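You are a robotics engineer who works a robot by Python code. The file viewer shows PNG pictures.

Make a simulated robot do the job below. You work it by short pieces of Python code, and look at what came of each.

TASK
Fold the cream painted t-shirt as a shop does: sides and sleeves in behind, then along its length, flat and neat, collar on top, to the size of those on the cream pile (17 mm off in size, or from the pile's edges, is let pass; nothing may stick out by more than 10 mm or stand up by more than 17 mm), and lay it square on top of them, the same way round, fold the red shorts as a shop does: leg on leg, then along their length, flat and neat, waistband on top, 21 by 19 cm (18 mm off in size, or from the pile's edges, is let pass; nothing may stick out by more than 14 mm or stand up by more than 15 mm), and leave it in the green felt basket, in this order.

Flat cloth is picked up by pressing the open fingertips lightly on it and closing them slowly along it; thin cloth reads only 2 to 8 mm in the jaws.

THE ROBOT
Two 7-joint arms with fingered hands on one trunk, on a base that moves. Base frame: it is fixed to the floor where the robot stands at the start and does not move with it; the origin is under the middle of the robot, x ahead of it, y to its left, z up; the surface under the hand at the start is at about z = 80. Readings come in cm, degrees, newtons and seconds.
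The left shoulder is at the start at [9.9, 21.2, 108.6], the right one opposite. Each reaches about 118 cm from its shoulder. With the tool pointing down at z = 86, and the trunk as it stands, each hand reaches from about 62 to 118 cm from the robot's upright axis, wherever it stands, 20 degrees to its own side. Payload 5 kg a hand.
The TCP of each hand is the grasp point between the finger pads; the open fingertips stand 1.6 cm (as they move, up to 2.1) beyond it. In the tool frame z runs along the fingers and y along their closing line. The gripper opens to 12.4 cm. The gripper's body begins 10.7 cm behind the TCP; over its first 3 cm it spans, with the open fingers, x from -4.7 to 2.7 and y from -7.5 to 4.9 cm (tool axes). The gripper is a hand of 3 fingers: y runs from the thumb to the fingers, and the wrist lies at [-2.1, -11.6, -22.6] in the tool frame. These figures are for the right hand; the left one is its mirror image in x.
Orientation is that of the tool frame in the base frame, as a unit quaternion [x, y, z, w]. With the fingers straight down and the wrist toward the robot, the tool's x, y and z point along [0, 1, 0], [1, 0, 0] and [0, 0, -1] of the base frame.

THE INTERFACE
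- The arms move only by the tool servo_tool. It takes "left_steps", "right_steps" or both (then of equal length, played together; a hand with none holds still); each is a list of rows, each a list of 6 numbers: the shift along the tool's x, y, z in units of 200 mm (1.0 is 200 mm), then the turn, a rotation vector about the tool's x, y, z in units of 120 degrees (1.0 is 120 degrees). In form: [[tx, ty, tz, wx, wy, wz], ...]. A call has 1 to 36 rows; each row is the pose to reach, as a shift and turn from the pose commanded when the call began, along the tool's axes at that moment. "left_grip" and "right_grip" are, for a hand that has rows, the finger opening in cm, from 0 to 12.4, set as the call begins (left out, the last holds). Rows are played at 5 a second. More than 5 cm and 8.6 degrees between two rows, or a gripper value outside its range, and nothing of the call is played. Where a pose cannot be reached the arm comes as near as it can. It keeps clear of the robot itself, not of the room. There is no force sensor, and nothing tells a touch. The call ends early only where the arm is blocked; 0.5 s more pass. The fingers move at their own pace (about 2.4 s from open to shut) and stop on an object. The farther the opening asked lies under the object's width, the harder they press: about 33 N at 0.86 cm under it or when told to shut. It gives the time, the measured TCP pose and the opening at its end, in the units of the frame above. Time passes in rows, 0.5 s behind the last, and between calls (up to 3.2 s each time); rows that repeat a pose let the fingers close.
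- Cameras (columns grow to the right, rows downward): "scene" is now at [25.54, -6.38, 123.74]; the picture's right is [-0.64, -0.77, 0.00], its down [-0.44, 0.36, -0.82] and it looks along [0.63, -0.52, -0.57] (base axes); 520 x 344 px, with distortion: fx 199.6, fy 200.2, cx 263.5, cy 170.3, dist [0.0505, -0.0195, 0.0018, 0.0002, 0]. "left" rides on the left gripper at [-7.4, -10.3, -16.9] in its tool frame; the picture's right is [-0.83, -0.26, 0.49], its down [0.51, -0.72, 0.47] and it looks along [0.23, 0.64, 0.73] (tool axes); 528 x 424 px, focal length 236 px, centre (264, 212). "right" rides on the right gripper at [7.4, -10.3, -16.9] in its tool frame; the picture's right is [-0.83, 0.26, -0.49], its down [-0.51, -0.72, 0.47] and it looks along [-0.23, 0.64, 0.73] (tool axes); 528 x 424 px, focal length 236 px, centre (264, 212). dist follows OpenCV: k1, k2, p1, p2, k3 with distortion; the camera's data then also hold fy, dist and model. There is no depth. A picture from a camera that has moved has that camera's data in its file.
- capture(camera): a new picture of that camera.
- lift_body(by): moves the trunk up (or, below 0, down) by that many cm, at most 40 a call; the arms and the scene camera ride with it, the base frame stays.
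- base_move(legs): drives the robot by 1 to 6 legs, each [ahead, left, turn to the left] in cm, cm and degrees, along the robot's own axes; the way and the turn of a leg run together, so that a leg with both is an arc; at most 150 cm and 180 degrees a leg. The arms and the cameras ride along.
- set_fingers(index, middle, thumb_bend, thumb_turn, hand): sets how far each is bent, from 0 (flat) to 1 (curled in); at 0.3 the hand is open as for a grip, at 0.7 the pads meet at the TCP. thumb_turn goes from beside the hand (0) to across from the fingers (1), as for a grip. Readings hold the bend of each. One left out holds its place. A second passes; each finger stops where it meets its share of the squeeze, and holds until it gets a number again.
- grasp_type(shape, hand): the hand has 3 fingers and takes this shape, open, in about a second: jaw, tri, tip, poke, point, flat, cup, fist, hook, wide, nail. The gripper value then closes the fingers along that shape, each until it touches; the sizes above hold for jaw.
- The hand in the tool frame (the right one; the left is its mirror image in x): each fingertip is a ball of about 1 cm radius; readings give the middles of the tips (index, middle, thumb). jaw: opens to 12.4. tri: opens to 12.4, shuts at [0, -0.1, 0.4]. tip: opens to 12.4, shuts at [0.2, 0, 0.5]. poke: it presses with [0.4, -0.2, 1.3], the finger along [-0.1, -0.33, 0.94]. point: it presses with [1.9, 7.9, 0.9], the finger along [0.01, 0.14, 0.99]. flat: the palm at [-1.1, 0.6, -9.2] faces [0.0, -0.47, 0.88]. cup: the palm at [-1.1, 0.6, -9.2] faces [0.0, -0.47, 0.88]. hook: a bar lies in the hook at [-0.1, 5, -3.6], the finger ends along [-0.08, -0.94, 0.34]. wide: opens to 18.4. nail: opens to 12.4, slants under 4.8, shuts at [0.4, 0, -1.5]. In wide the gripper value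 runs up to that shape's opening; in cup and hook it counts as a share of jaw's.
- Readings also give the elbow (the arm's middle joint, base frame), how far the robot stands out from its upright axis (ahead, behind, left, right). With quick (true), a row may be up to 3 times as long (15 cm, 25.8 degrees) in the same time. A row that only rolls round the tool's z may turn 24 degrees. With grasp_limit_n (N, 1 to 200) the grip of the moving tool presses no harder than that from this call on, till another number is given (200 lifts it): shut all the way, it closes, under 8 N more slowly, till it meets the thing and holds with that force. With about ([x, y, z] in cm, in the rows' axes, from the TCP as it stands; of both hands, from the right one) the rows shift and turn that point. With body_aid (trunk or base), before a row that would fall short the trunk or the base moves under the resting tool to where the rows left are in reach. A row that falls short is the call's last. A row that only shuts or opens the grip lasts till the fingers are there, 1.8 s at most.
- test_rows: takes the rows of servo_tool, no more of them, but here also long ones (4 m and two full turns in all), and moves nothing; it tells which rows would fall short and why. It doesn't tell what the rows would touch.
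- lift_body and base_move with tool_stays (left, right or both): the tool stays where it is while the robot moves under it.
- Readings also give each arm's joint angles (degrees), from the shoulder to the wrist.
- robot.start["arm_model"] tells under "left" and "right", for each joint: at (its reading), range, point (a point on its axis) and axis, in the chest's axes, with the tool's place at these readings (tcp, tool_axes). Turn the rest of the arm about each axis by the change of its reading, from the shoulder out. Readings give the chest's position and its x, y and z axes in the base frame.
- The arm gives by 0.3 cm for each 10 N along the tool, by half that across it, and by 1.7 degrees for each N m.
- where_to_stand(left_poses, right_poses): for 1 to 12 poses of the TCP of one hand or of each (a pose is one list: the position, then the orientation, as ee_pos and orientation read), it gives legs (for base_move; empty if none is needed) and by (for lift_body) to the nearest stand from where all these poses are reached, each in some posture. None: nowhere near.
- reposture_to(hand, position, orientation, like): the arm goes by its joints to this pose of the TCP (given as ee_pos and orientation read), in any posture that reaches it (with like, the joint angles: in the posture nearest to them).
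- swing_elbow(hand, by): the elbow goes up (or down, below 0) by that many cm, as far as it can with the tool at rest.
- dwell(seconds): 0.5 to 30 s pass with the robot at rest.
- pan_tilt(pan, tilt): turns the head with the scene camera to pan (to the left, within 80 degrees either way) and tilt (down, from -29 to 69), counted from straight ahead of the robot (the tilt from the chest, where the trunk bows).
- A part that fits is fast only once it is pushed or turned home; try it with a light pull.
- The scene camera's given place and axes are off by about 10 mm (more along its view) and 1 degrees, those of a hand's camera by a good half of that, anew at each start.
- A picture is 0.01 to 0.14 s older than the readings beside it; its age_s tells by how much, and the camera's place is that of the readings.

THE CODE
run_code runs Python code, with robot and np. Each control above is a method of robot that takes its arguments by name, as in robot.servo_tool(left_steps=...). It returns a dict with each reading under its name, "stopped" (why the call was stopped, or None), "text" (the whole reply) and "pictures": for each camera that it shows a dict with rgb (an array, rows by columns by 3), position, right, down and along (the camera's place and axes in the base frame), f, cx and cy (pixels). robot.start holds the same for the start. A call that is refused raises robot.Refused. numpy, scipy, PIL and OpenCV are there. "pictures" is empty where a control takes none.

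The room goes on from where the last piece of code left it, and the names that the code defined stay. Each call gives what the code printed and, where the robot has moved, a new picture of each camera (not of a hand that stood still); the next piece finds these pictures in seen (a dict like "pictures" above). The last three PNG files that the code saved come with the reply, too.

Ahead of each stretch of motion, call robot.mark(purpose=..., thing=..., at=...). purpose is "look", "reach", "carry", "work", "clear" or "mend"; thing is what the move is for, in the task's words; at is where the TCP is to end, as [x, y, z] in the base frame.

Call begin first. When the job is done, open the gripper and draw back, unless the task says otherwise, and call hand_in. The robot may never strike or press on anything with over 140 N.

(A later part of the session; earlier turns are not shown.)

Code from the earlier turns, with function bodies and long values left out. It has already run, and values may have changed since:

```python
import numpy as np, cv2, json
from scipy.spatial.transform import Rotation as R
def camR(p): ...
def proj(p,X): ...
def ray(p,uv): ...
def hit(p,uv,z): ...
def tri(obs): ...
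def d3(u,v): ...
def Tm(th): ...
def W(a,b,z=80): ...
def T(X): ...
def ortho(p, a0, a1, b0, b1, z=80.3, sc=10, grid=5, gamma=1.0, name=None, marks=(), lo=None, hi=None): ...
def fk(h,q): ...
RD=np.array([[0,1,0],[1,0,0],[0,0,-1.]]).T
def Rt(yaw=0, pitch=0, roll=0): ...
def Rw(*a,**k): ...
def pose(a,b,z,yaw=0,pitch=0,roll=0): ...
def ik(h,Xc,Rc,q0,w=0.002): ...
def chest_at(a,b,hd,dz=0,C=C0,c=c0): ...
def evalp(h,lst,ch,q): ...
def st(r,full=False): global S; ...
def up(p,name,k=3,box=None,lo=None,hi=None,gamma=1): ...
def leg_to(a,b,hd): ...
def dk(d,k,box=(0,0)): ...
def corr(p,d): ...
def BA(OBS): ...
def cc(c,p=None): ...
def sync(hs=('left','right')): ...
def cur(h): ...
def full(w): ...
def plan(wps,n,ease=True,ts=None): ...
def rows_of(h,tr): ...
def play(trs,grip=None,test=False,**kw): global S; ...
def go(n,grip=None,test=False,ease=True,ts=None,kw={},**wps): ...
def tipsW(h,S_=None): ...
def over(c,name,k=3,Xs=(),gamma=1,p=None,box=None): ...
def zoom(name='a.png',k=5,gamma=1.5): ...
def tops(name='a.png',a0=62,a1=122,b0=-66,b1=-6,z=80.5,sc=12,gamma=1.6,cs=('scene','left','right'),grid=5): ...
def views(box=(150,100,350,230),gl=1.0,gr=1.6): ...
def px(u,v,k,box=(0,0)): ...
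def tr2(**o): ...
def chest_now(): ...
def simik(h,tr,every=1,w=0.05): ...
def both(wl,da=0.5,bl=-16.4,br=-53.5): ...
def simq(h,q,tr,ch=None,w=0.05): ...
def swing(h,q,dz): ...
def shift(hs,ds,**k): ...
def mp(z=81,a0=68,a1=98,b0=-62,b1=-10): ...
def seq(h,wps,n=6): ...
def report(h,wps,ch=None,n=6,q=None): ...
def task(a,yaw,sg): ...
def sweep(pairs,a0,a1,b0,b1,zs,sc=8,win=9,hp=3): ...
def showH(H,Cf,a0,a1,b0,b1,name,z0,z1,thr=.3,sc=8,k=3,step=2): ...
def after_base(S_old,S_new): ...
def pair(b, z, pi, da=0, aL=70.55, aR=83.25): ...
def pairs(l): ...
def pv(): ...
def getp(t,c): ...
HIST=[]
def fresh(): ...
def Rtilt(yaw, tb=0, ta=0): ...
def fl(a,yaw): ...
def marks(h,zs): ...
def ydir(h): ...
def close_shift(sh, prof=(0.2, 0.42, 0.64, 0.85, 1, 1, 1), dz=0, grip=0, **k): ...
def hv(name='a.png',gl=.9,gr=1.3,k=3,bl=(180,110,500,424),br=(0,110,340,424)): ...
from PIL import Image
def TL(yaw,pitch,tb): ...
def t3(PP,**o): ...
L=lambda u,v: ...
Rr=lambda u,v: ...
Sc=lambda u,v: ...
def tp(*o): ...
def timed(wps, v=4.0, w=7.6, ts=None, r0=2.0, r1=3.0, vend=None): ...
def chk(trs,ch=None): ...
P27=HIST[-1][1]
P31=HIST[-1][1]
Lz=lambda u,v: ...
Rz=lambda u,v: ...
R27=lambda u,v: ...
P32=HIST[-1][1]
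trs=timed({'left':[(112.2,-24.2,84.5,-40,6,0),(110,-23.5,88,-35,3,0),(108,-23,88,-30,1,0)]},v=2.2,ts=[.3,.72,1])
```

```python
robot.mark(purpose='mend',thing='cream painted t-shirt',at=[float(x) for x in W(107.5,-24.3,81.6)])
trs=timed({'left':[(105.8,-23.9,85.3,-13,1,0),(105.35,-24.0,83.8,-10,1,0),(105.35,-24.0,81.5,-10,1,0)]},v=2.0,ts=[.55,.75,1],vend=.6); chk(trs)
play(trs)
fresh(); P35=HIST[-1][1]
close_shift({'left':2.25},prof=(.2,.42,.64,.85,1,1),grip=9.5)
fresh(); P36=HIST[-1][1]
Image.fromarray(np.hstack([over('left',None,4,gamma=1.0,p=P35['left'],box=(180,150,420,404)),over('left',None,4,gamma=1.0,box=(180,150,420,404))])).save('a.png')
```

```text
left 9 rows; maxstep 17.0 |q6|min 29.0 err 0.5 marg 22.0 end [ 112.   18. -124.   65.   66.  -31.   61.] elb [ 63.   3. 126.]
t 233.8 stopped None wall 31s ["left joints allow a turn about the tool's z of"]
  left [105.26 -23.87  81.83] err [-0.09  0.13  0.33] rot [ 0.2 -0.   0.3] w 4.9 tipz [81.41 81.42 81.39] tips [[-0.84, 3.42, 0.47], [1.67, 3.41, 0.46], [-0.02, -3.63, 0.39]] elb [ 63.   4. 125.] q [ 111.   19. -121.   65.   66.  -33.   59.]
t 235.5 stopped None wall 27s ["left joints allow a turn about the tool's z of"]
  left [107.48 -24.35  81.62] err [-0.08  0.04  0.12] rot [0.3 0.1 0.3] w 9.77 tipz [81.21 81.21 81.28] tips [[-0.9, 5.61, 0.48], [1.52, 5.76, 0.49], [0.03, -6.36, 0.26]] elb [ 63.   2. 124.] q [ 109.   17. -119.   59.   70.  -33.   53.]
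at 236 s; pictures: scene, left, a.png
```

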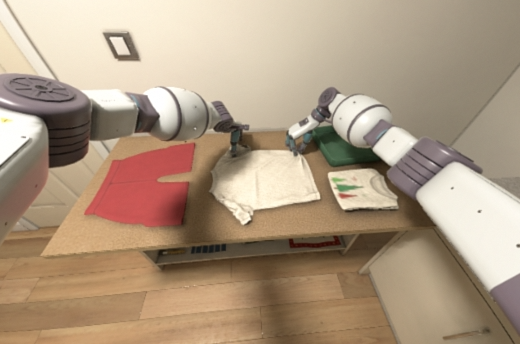

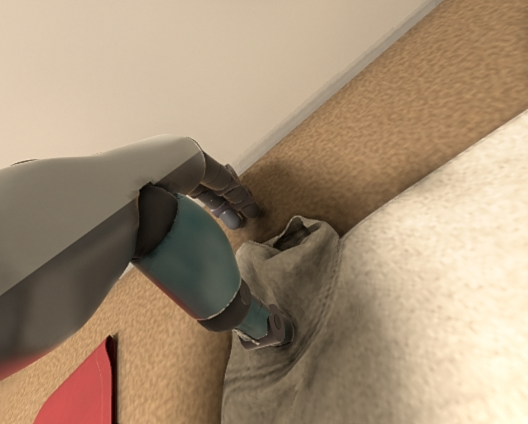

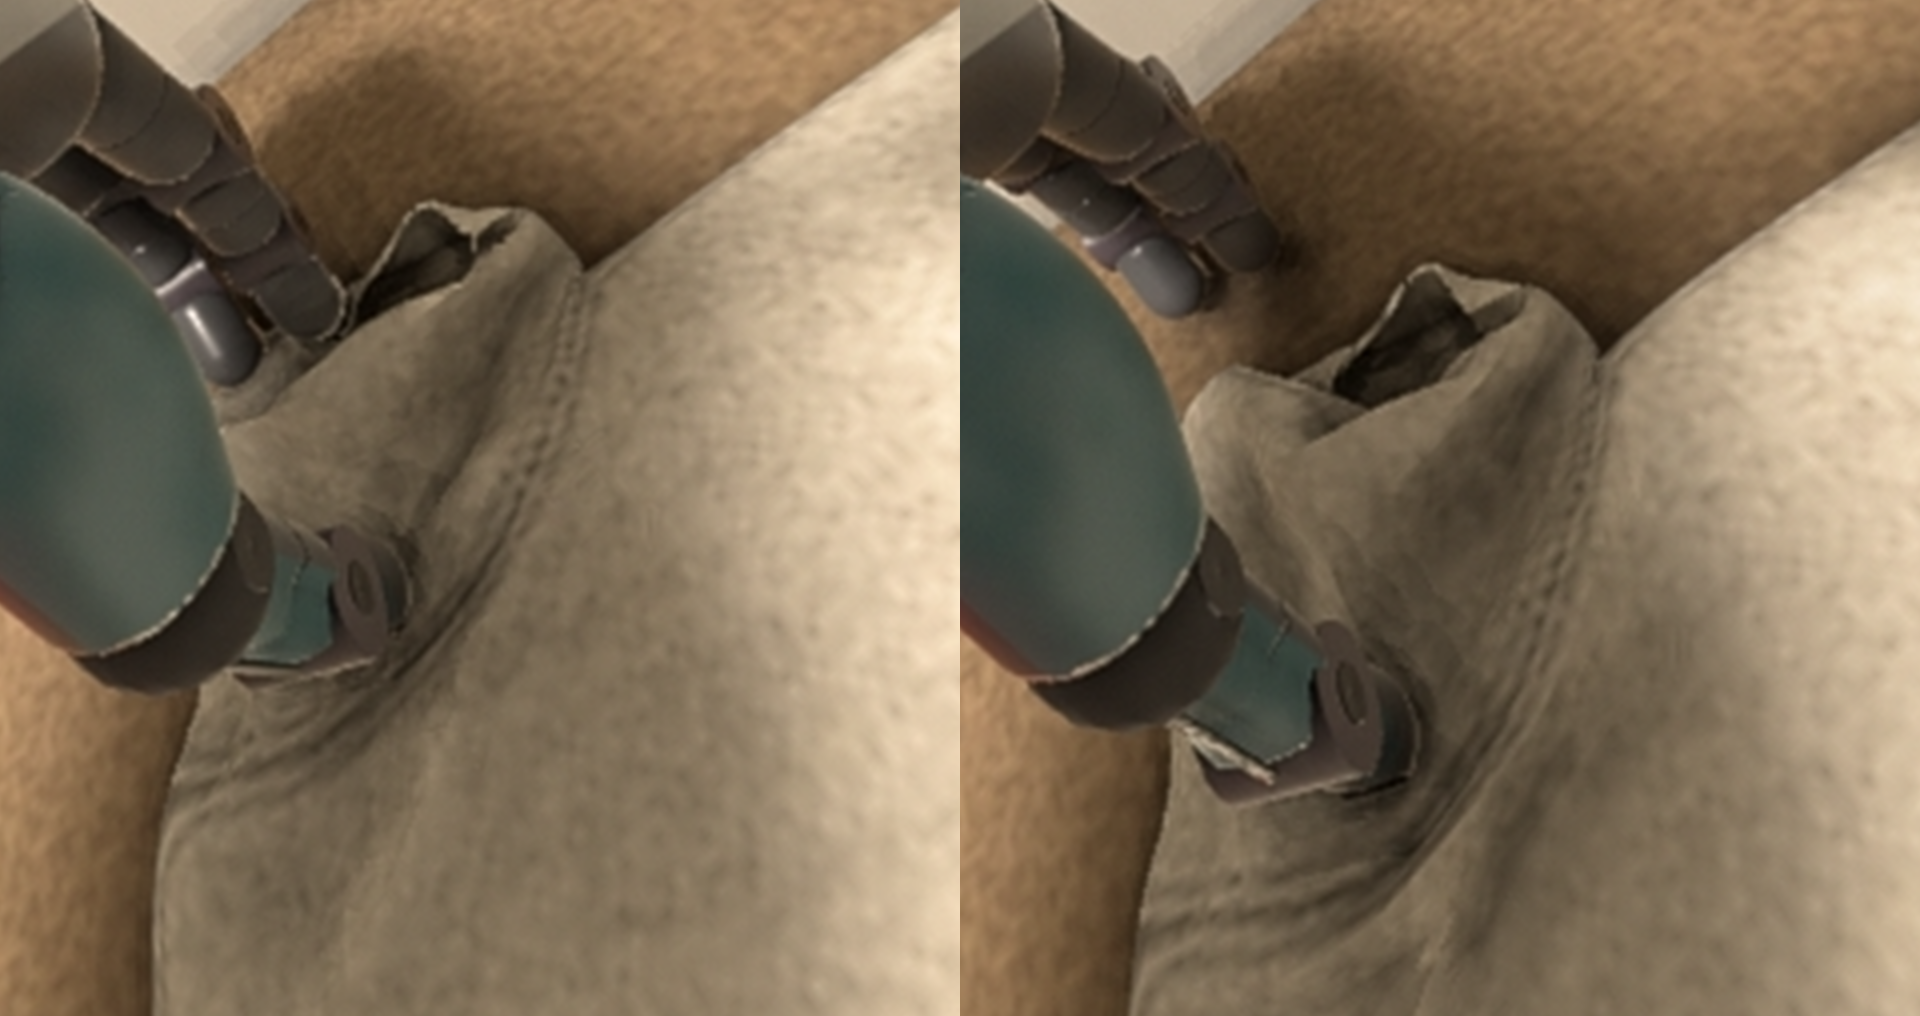

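```python
robot.mark(purpose='reach',thing='cream painted t-shirt',at=[float(x) for x in W(107.4,-24.7,81.9)])
go(3,left=[(107.5,-24.4,84.6,-11,1,0)])
go(5,left=[(107.5,-24.6,85.0,-13,1,0),(107.45,-24.7,84.6,-14,1,0)],ts=[.5,1],grip=3.8)
go(4,left=[(107.45,-24.7,81.85,-14,1,0)])
fresh(); P37=HIST[-1][1]
close_shift({'left':-1.2},prof=(.25,.5,.75,1,1,1,1),grasp_limit_n=25)
fresh(); P38=HIST[-1][1]
Image.fromarray(np.hstack([over('left',None,4,gamma=1.0,p=P37['left'],box=(180,150,420,404)),over('left',None,4,gamma=1.0,box=(180,150,420,404))])).save('a.png')
```

```text
t 236.9 stopped None wall 18s ["left joints allow a turn about the tool's z of"]
  left [107.46 -24.07  84.52] err [-0.04  0.33 -0.08] rot [0.1 0.  0.1] w 9.58 tipz [84.13 84.12 84.05] tips [[-0.9, 5.61, 0.48], [1.52, 5.76, 0.49], [-0.03, -5.8, 0.38]] elb [ 64.   3. 126.] q [ 112.   18. -120.   61.   72.  -34.   52.]
t 238.4 stopped None wall 24s ["left joints allow a turn about the tool's z of"]
  left [107.57 -24.72  84.48] err [ 0.12 -0.02 -0.12] rot [ 0.2  0.1 -0.1] w 3.98 tipz [84.   84.04 84.13] tips [[-0.78, 2.68, 0.52], [1.46, 2.77, 0.48], [0.0, -3.0, 0.31]] elb [ 63.   3. 125.] q [ 111.   18. -119.   60.   74.  -32.   46.]
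t 239.8 stopped None wall 22s ["left joints allow a turn about the tool's z of"]
  left [107.61 -24.54  81.75] err [ 0.16  0.16 -0.1 ] rot [ 0.2  0.1 -0.1] w 3.95 tipz [81.22 81.31 81.44] tips [[-0.83, 2.78, 0.57], [1.46, 2.77, 0.48], [0.0, -2.88, 0.27]] elb [ 64.   2. 124.] q [ 109.   17. -120.   58.   74.  -31.   46.]
t 241.8 stopped None wall 35s ["left joints allow a turn about the tool's z of"]
  left [106.44 -24.27  81.89] err [0.15 0.14 0.04] rot [ 0.2  0.1 -0.1] w 0.16 tipz [81.41 81.37 81.64] tips [[-0.73, 0.75, 0.49], [1.47, 0.38, 0.53], [0.03, -1.55, 0.23]] elb [ 63.   4. 124.] q [ 110.   18. -120.   62.   71.  -31.   50.]
at 242 s; pictures: scene, left, a.png
```

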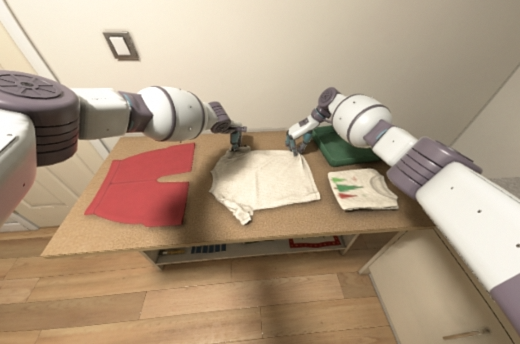

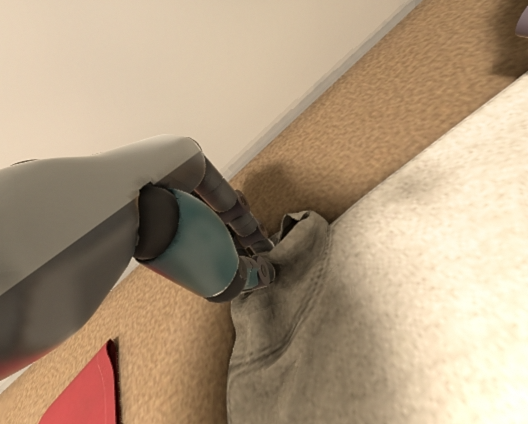

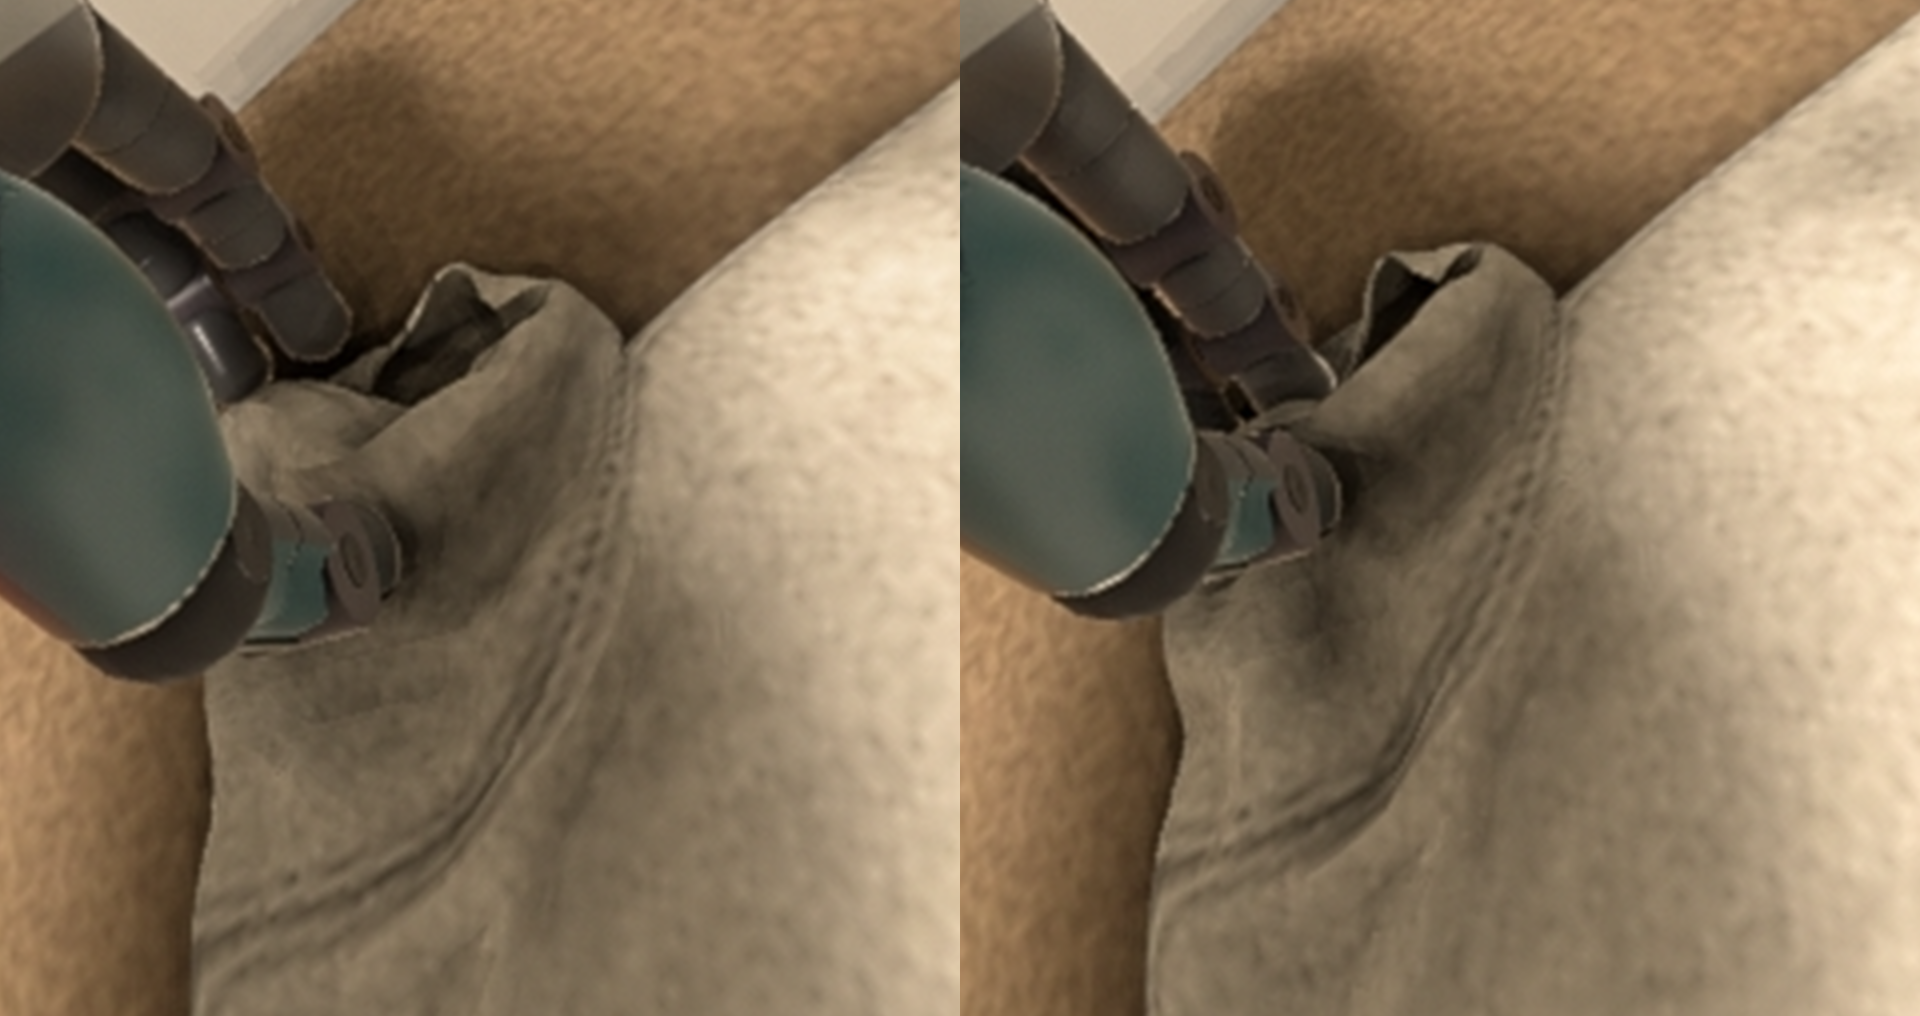

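```python
def TT(yaw,ta=0,tb=0,pitch=0):
    M=R.from_euler('x',-tb,degrees=True).as_matrix()@R.from_euler('y',-ta,degrees=True).as_matrix()@Rt(yaw,pitch)
    e=R.from_matrix(RD.T@M).as_euler('ZXY',degrees=True); return (-e[0],-e[1],e[2])
robot.mark(purpose='work',thing='cream painted t-shirt',at=[float(x) for x in W(86.5,-24.3,84)])
wl=[(105,-24.4,85.3)+TT(-12,4),(101.5,-24.4,88.8)+TT(-8,12)]; wr=[(99.6,-51.7,84)+TT(90,6),(98,-51.7,85.5)+TT(90,18)]
trs=timed({'left':wl,'right':wr},v=1.6,ts=[.45,1],r1=2); chk(trs)
play(trs)
fresh(); P39=HIST[-1][1]
Image.fromarray(np.hstack([over('left',None,2,gamma=1.2,box=(60,0,528,424)),over('right',None,2,gamma=1.4,box=(0,0,500,424))])).save('a.png')
up(seen['scene'],'b.png',10,box=(195,125,335,230),gamma=1.5)
```

```text
left 8 rows; maxstep 7.0 |q6|min 31.0 err 0.2 marg 27.0 end [ 113.   28. -115.   85.   37.  -44.   82.] elb [ 61.  11. 127.]
right 8 rows; maxstep 5.0 |q6|min 62.0 err 0.1 marg 36.0 end [ 80.  38. -58.  69.  93. -62. -80.] elb [ 51. -78. 109.]
t 245.0 stopped None wall 67s ["left joints allow a turn about the tool's z of", "right joints allow a turn about the tool's z of"]
  left [101.4  -24.18  88.69] err [-0.1   0.22 -0.11] rot [ 0.2 -0.1  0. ] w 0.01 tipz [88.23 88.22 88.08] tips [[-0.76, 0.31, 0.51], [1.59, 0.09, 0.54], [0.08, -1.27, 0.36]] elb [ 61.  10. 128.] q [ 114.   27. -118.   85.   37.  -43.   84.]
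  right [ 97.97 -51.68  85.6 ] err [-0.03  0.02  0.1 ] rot [ 0.3 -0.3 -0.1] w 0.0 tipz [84.77 85.78 85.2 ] tips [[0.82, 0.54, 0.6], [-1.6, 0.3, 0.34], [-0.03, -1.25, 0.44]] elb [ 52. -78. 110.] q [ 81.  39. -59.  69.  94. -61. -80.]
at 245 s; pictures: scene, right, left, a.png, b.png
```

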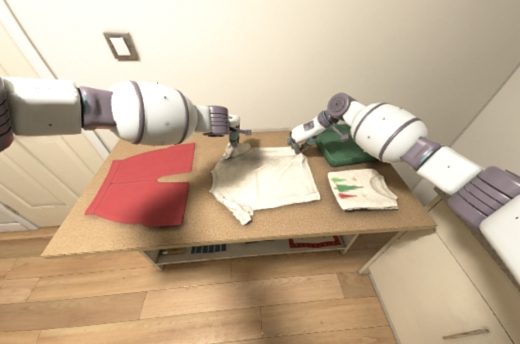

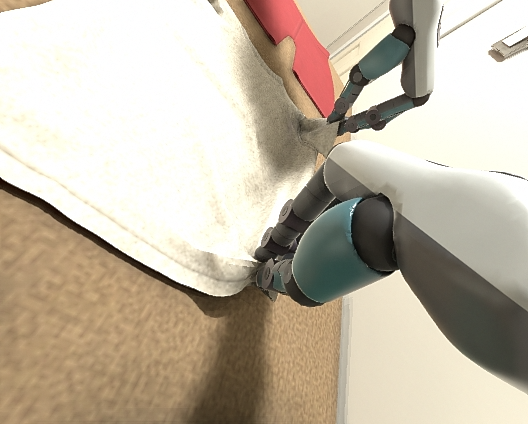

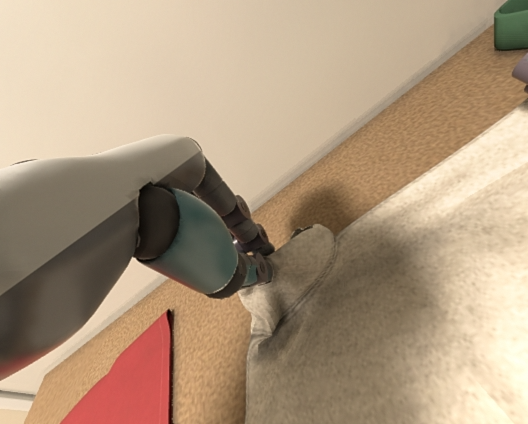

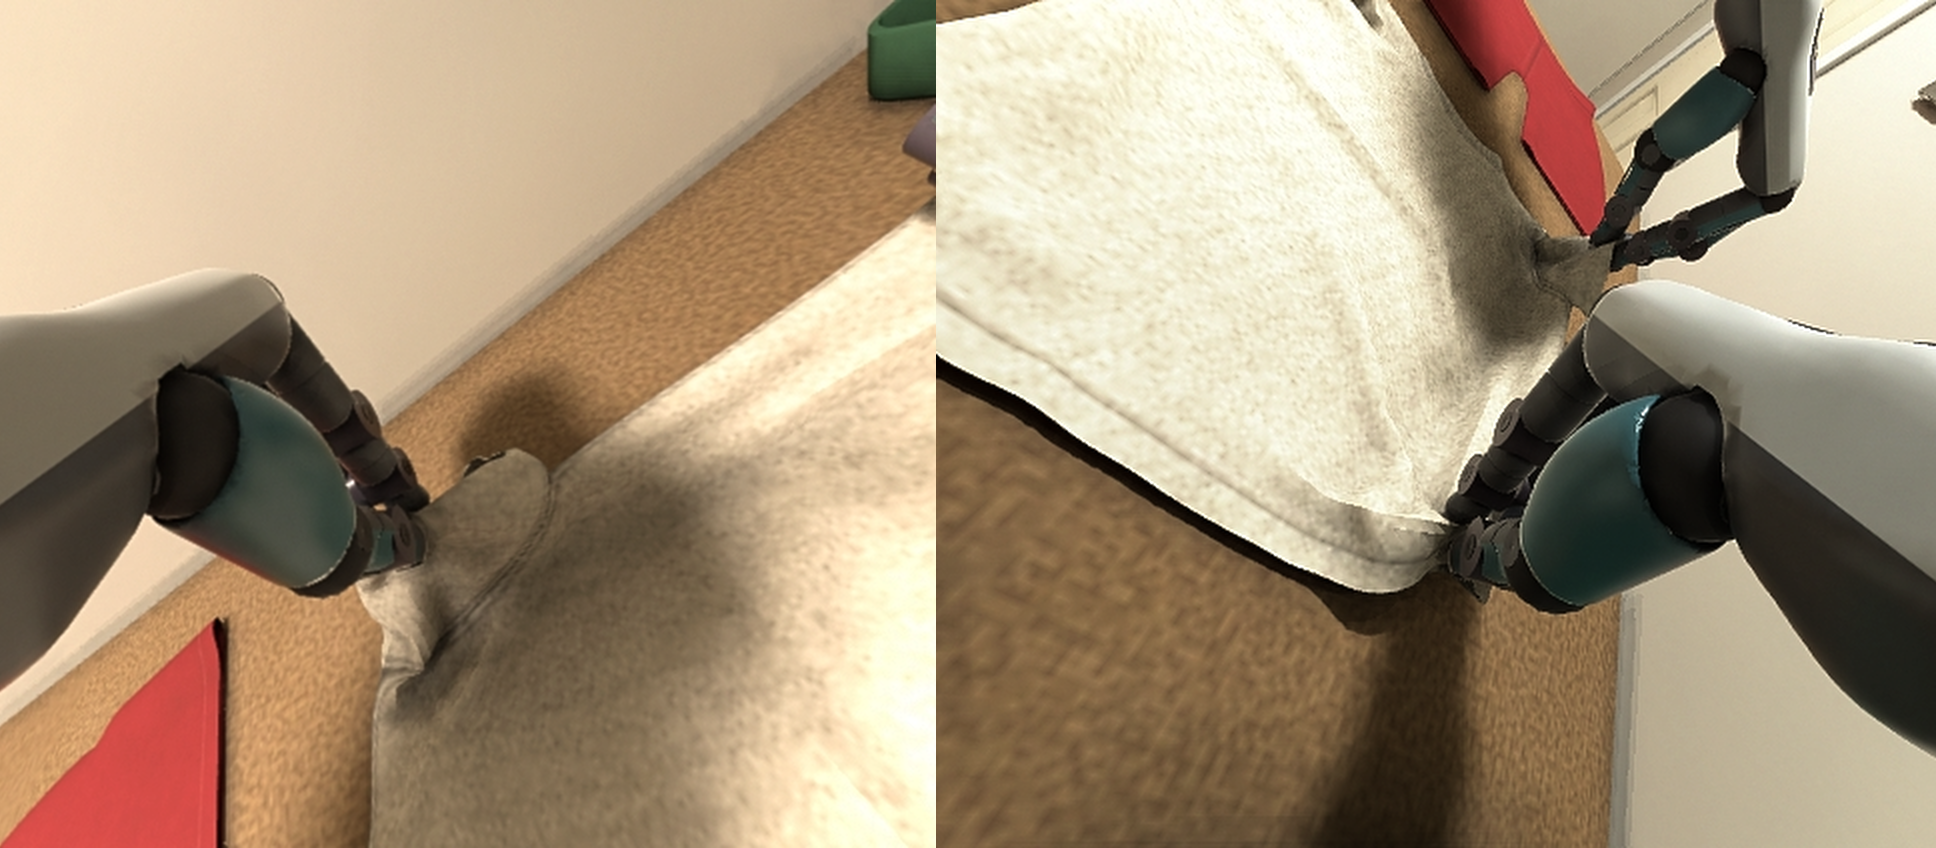

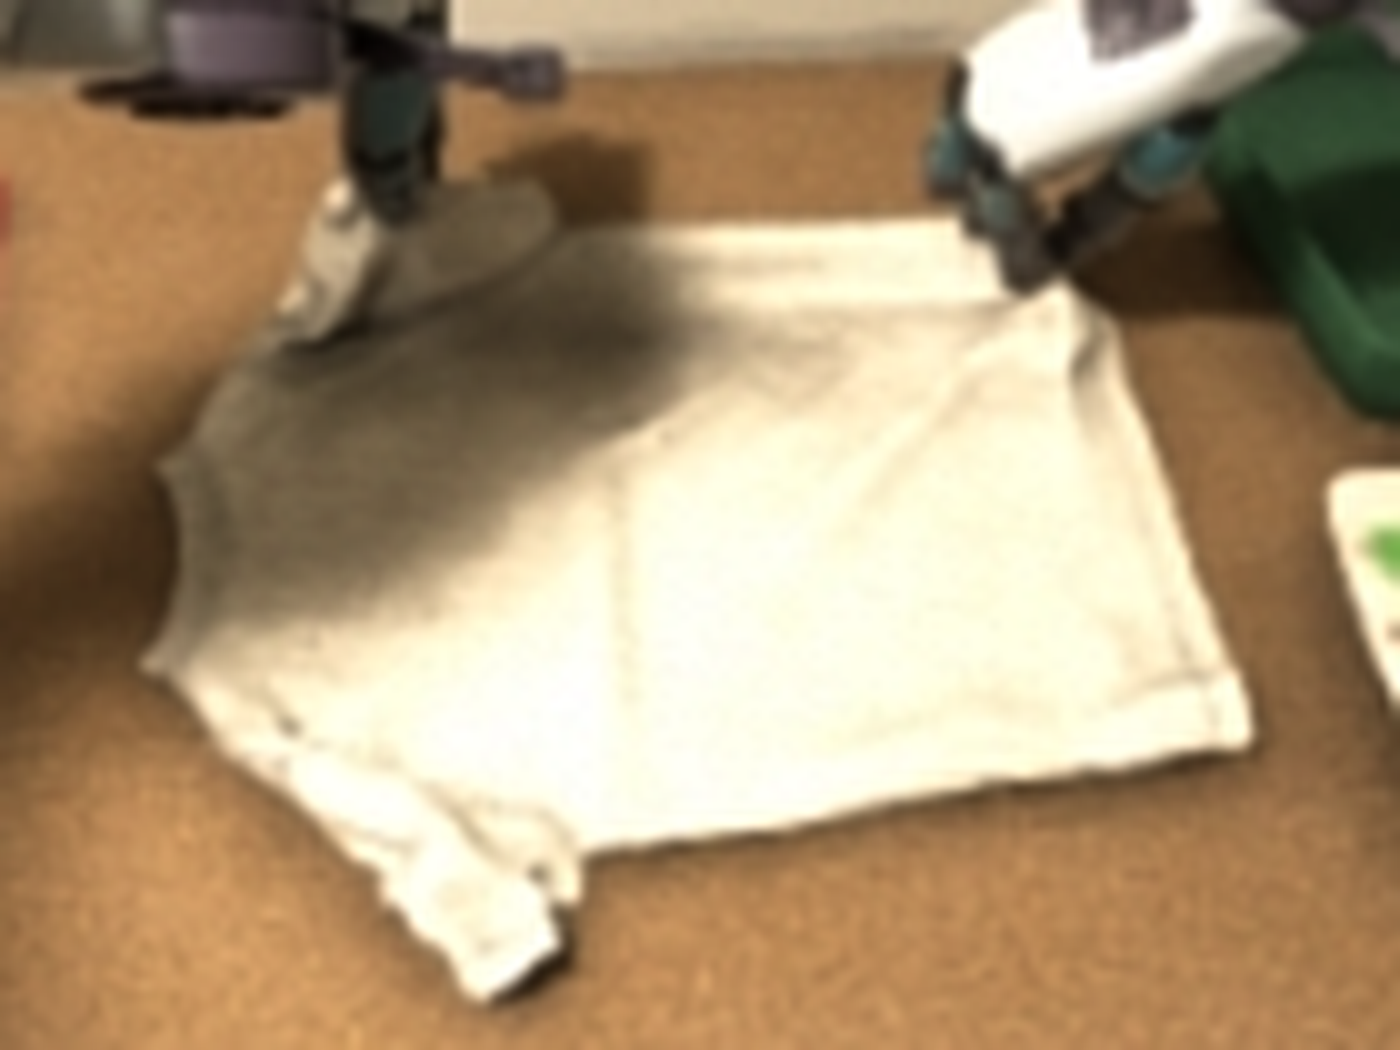

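```python
wl=[(96.5,-24.4,90)+TT(-6,20),(91,-24.4,88.3)+TT(-5,30),(86.8,-24.4,84.3)+TT(-5,40)]; wr=[(95.5,-51.8,86)+TT(90,30),(92.6,-51.9,85.4)+TT(90,42),(90.2,-52,83.8)+TT(90,50)]
trs=timed({'left':wl,'right':wr},v=1.9,ts=[.33,.67,1],r0=1.5); chk(trs)
play(trs)
fresh(); P40=HIST[-1][1]
Image.fromarray(np.hstack([over('left',None,2,gamma=1.2,box=(60,0,528,424)),over('right',None,2,gamma=1.4,box=(0,0,500,424))])).save('a.png')
up(seen['scene'],'b.png',10,box=(195,125,335,230),gamma=1.5)
ortho(cc('scene'),62,106,-62,-8,z=81.3,sc=22,grid=2,gamma=1.5,name='c.png');
```

```text
left 12 rows; maxstep 6.0 |q6|min 44.0 err 0.1 marg 30.0 end [  98.   35. -117.  109.  -19.  -76.  113.] elb [ 56.  16. 117.]
right 12 rows; maxstep 5.0 |q6|min 26.0 err 0.1 marg 45.0 end [ 61.  54. -56.  99.  74. -26. -79.] elb [ 38. -88. 106.]
t 251.2 stopped None wall 120s ["left joints allow a turn about the tool's z of", "right joints allow a turn about the tool's z of"]
  left [ 86.92 -24.26  84.35] err [0.12 0.14 0.05] rot [ 0.3 -0.2  0.1] w 0.01 tipz [84.11 84.08 83.27] tips [[-0.76, 0.31, 0.51], [1.59, 0.09, 0.54], [0.08, -1.27, 0.36]] elb [ 57.  16. 117.] q [  99.   35. -119.  109.  -18.  -76.  114.]
  right [ 90.21 -52.18  83.87] err [ 0.01 -0.18  0.07] rot [ 0.3  0.1 -0.2] w 0.0 tipz [82.85 84.87 83.73] tips [[0.82, 0.54, 0.6], [-1.6, 0.3, 0.34], [-0.15, -1.15, 0.41]] elb [ 38. -88. 107.] q [ 63.  54. -58.  99.  74. -26. -78.]
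at 251 s; pictures: scene, right, left, a.png, b.png, c.png
```

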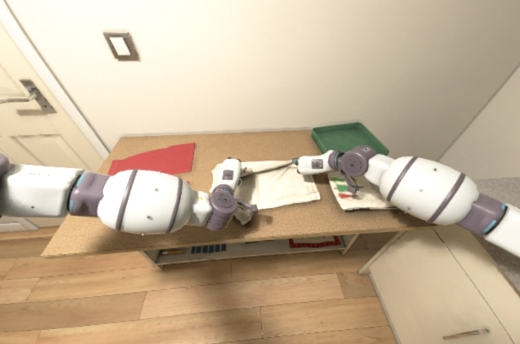

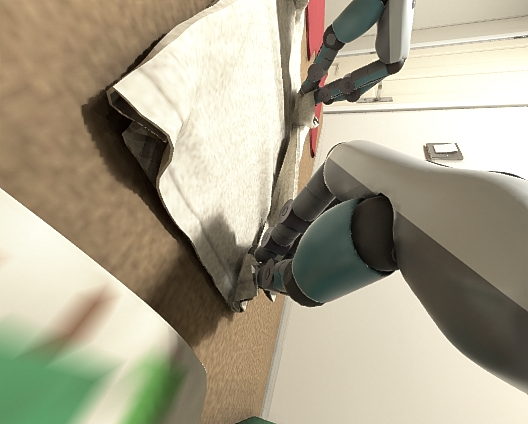

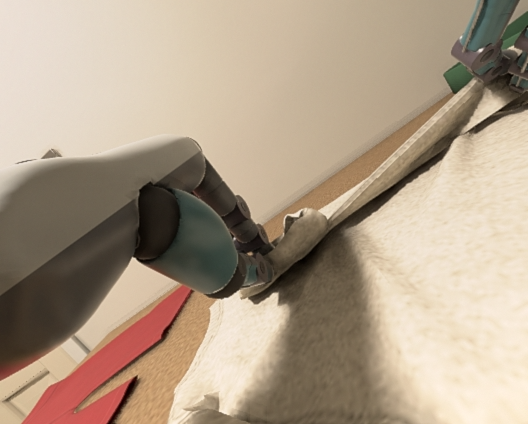

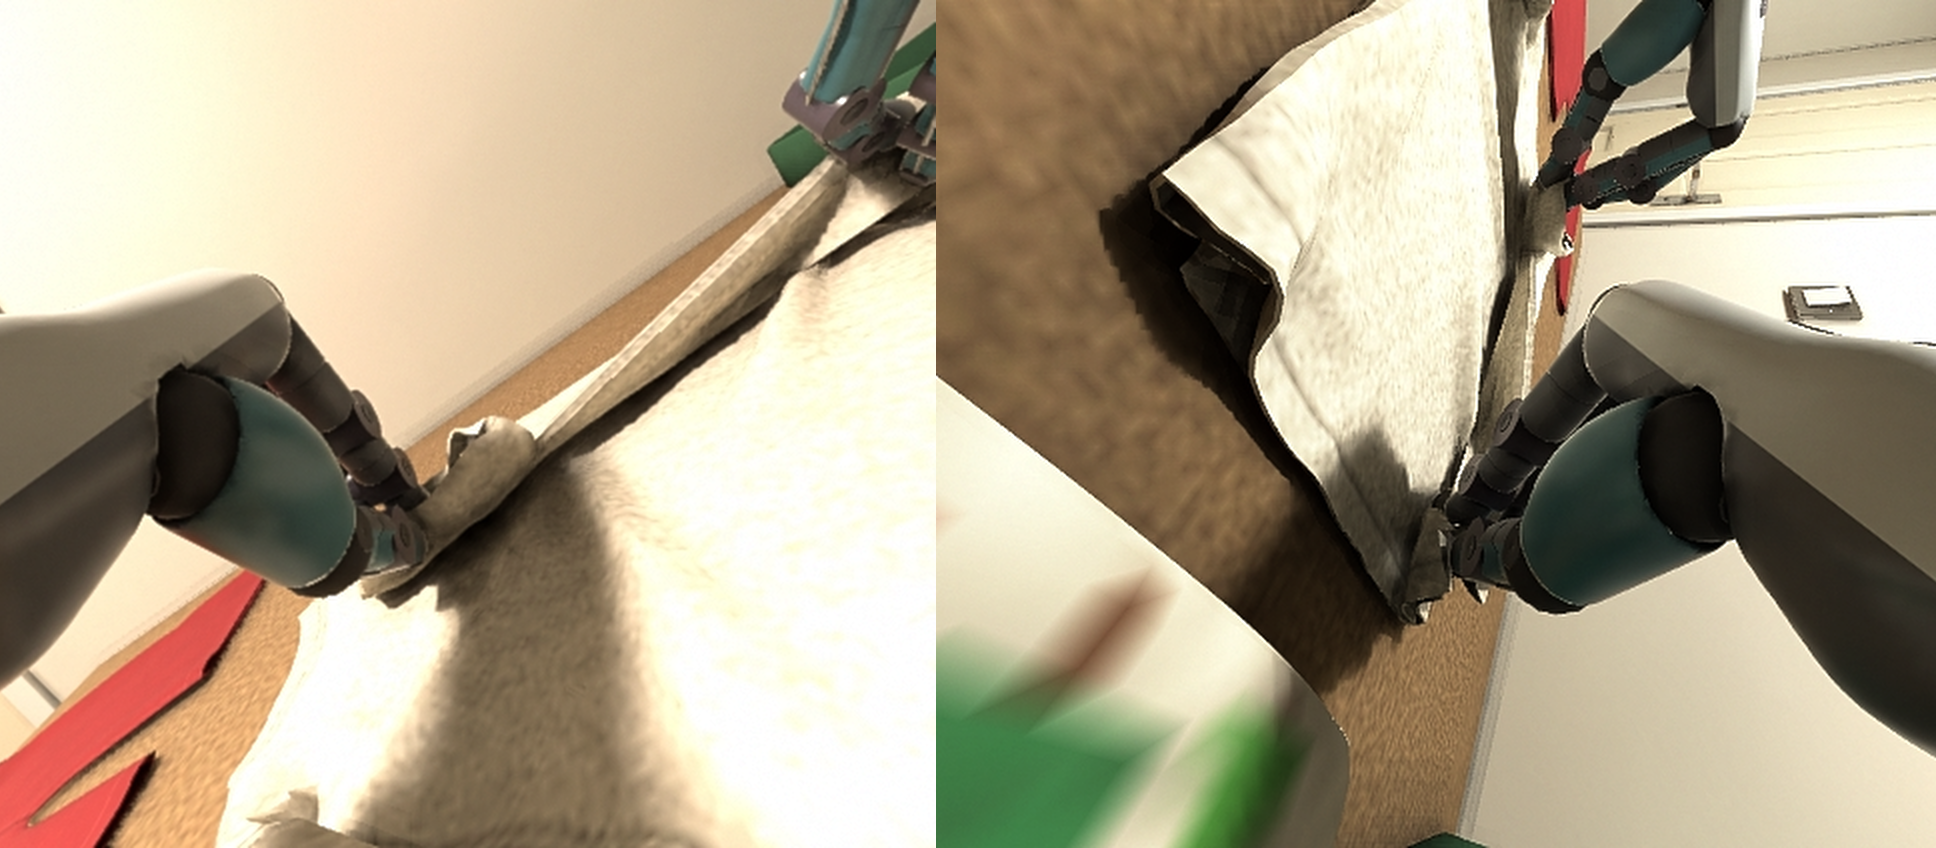

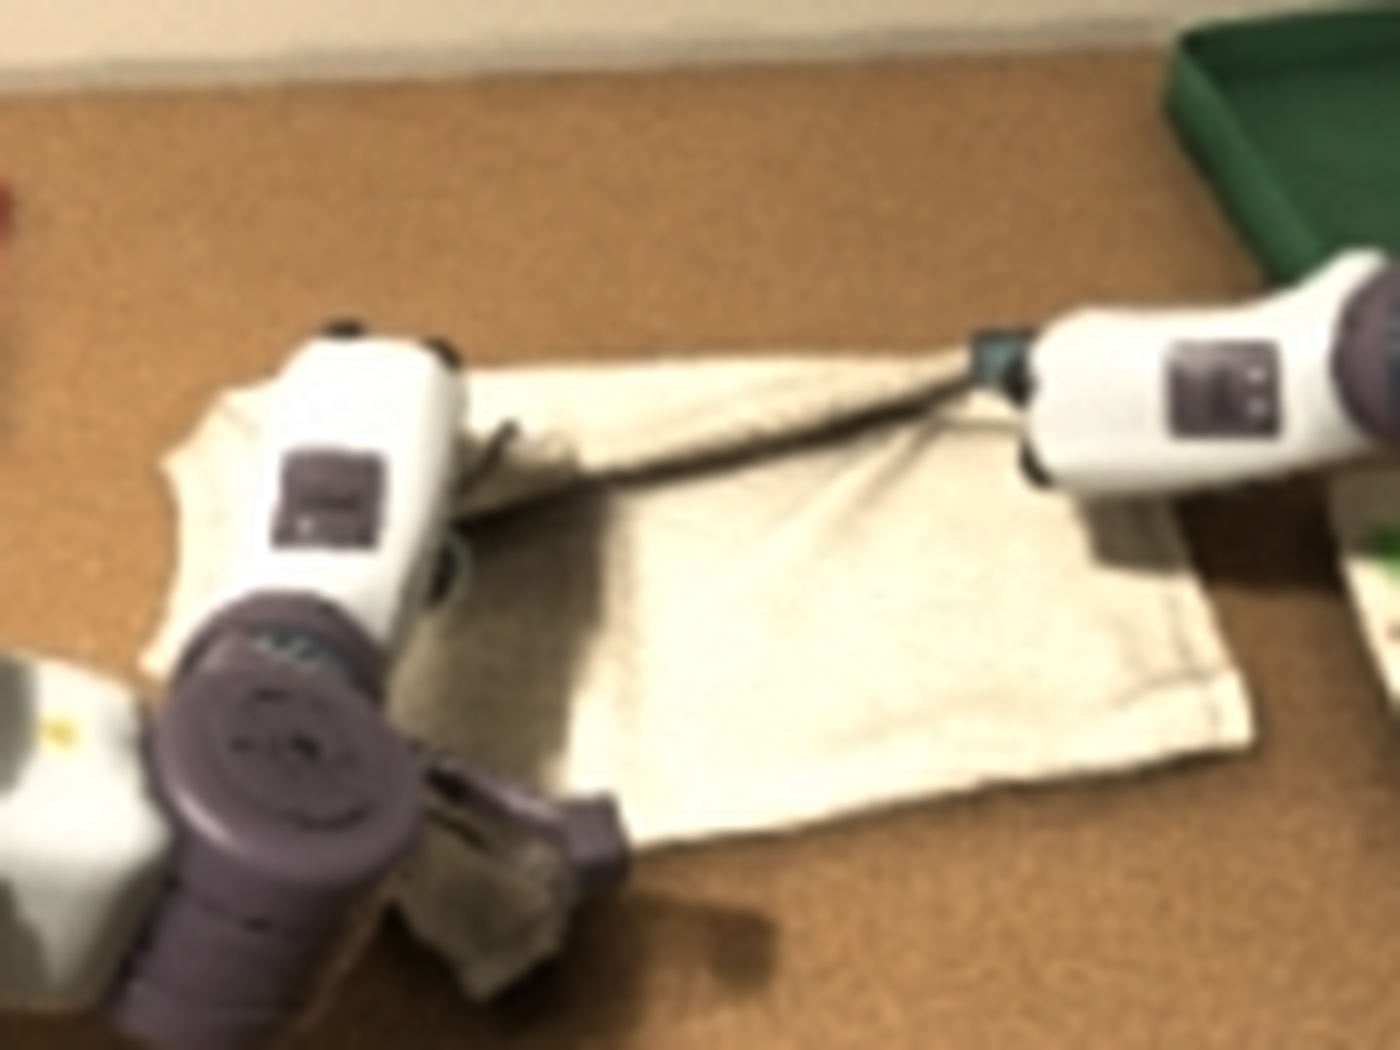

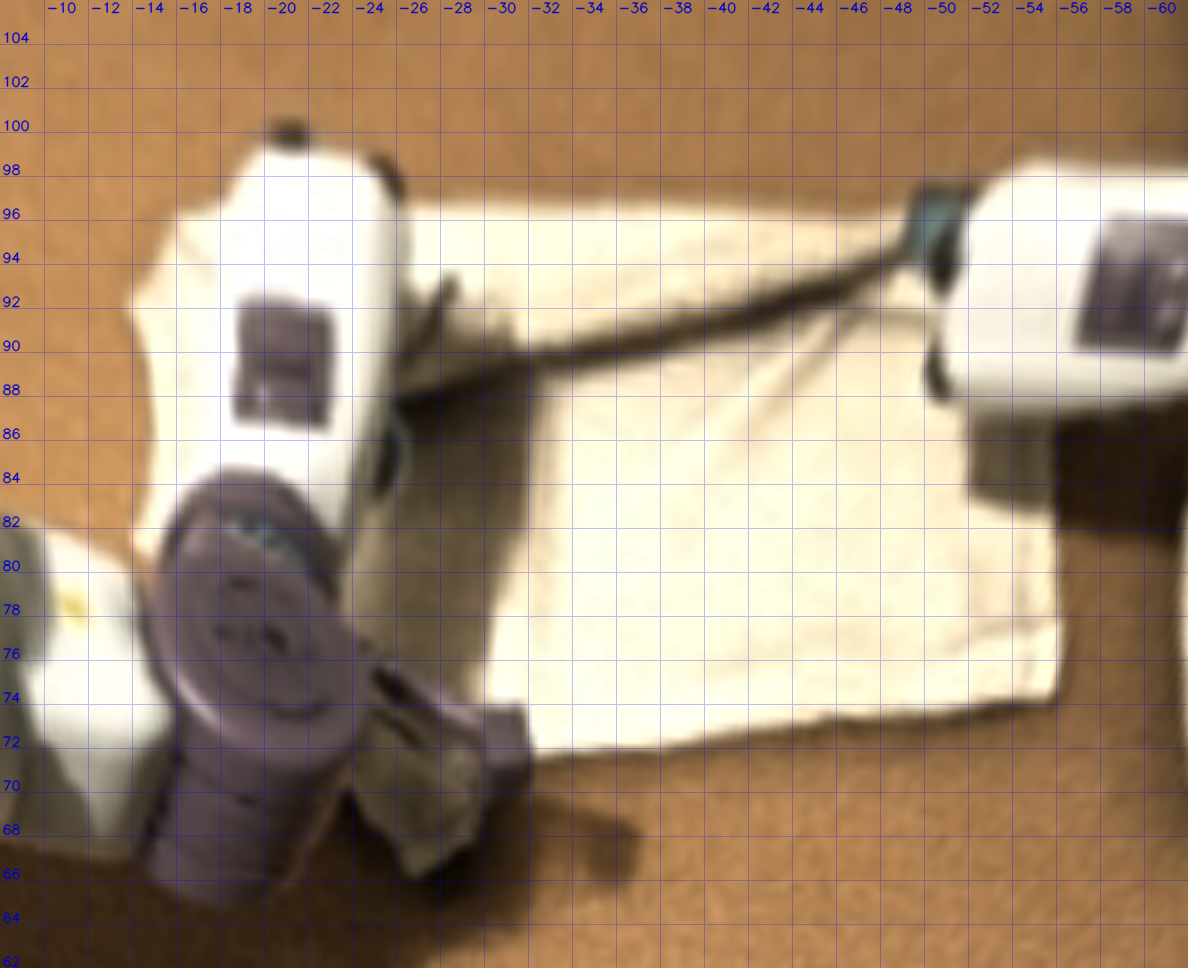

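```python
p=cc('right',P40['right'])
Image.fromarray(over('right',None,9,gamma=1.0,p=P40['right'],box=(180,200,320,340))).save('a.png')
for uv,z in (((236,311),80.3),((243,311),81),((222,295),80.3),((160,193),80.5),((108,95),81.2),((122,131),80.3),((170,145),82.2)): print(uv,T(hit(p,uv,z)).round(2))
print(T(np.array(p['position'])))
Image.fromarray(over('right',None,8,gamma=.6,p=P40['right'],box=(70,40,220,220))).save('b.png')
```

```text
(236, 311) [ 95.16 -55.46  80.3 ]
(243, 311) [ 95.15 -55.31  81.  ]
(222, 295) [ 90.77 -55.8   80.3 ]
(160, 193) [ 79.17 -55.67  80.5 ]
(108, 95) [ 74.41 -55.86  81.2 ]
(122, 131) [ 75.95 -55.44  80.3 ]
(170, 145) [ 76.68 -55.3   82.2 ]
[ 72.24851384 -62.50450975  89.06209351]
at 251 s; pictures: a.png, b.png
```

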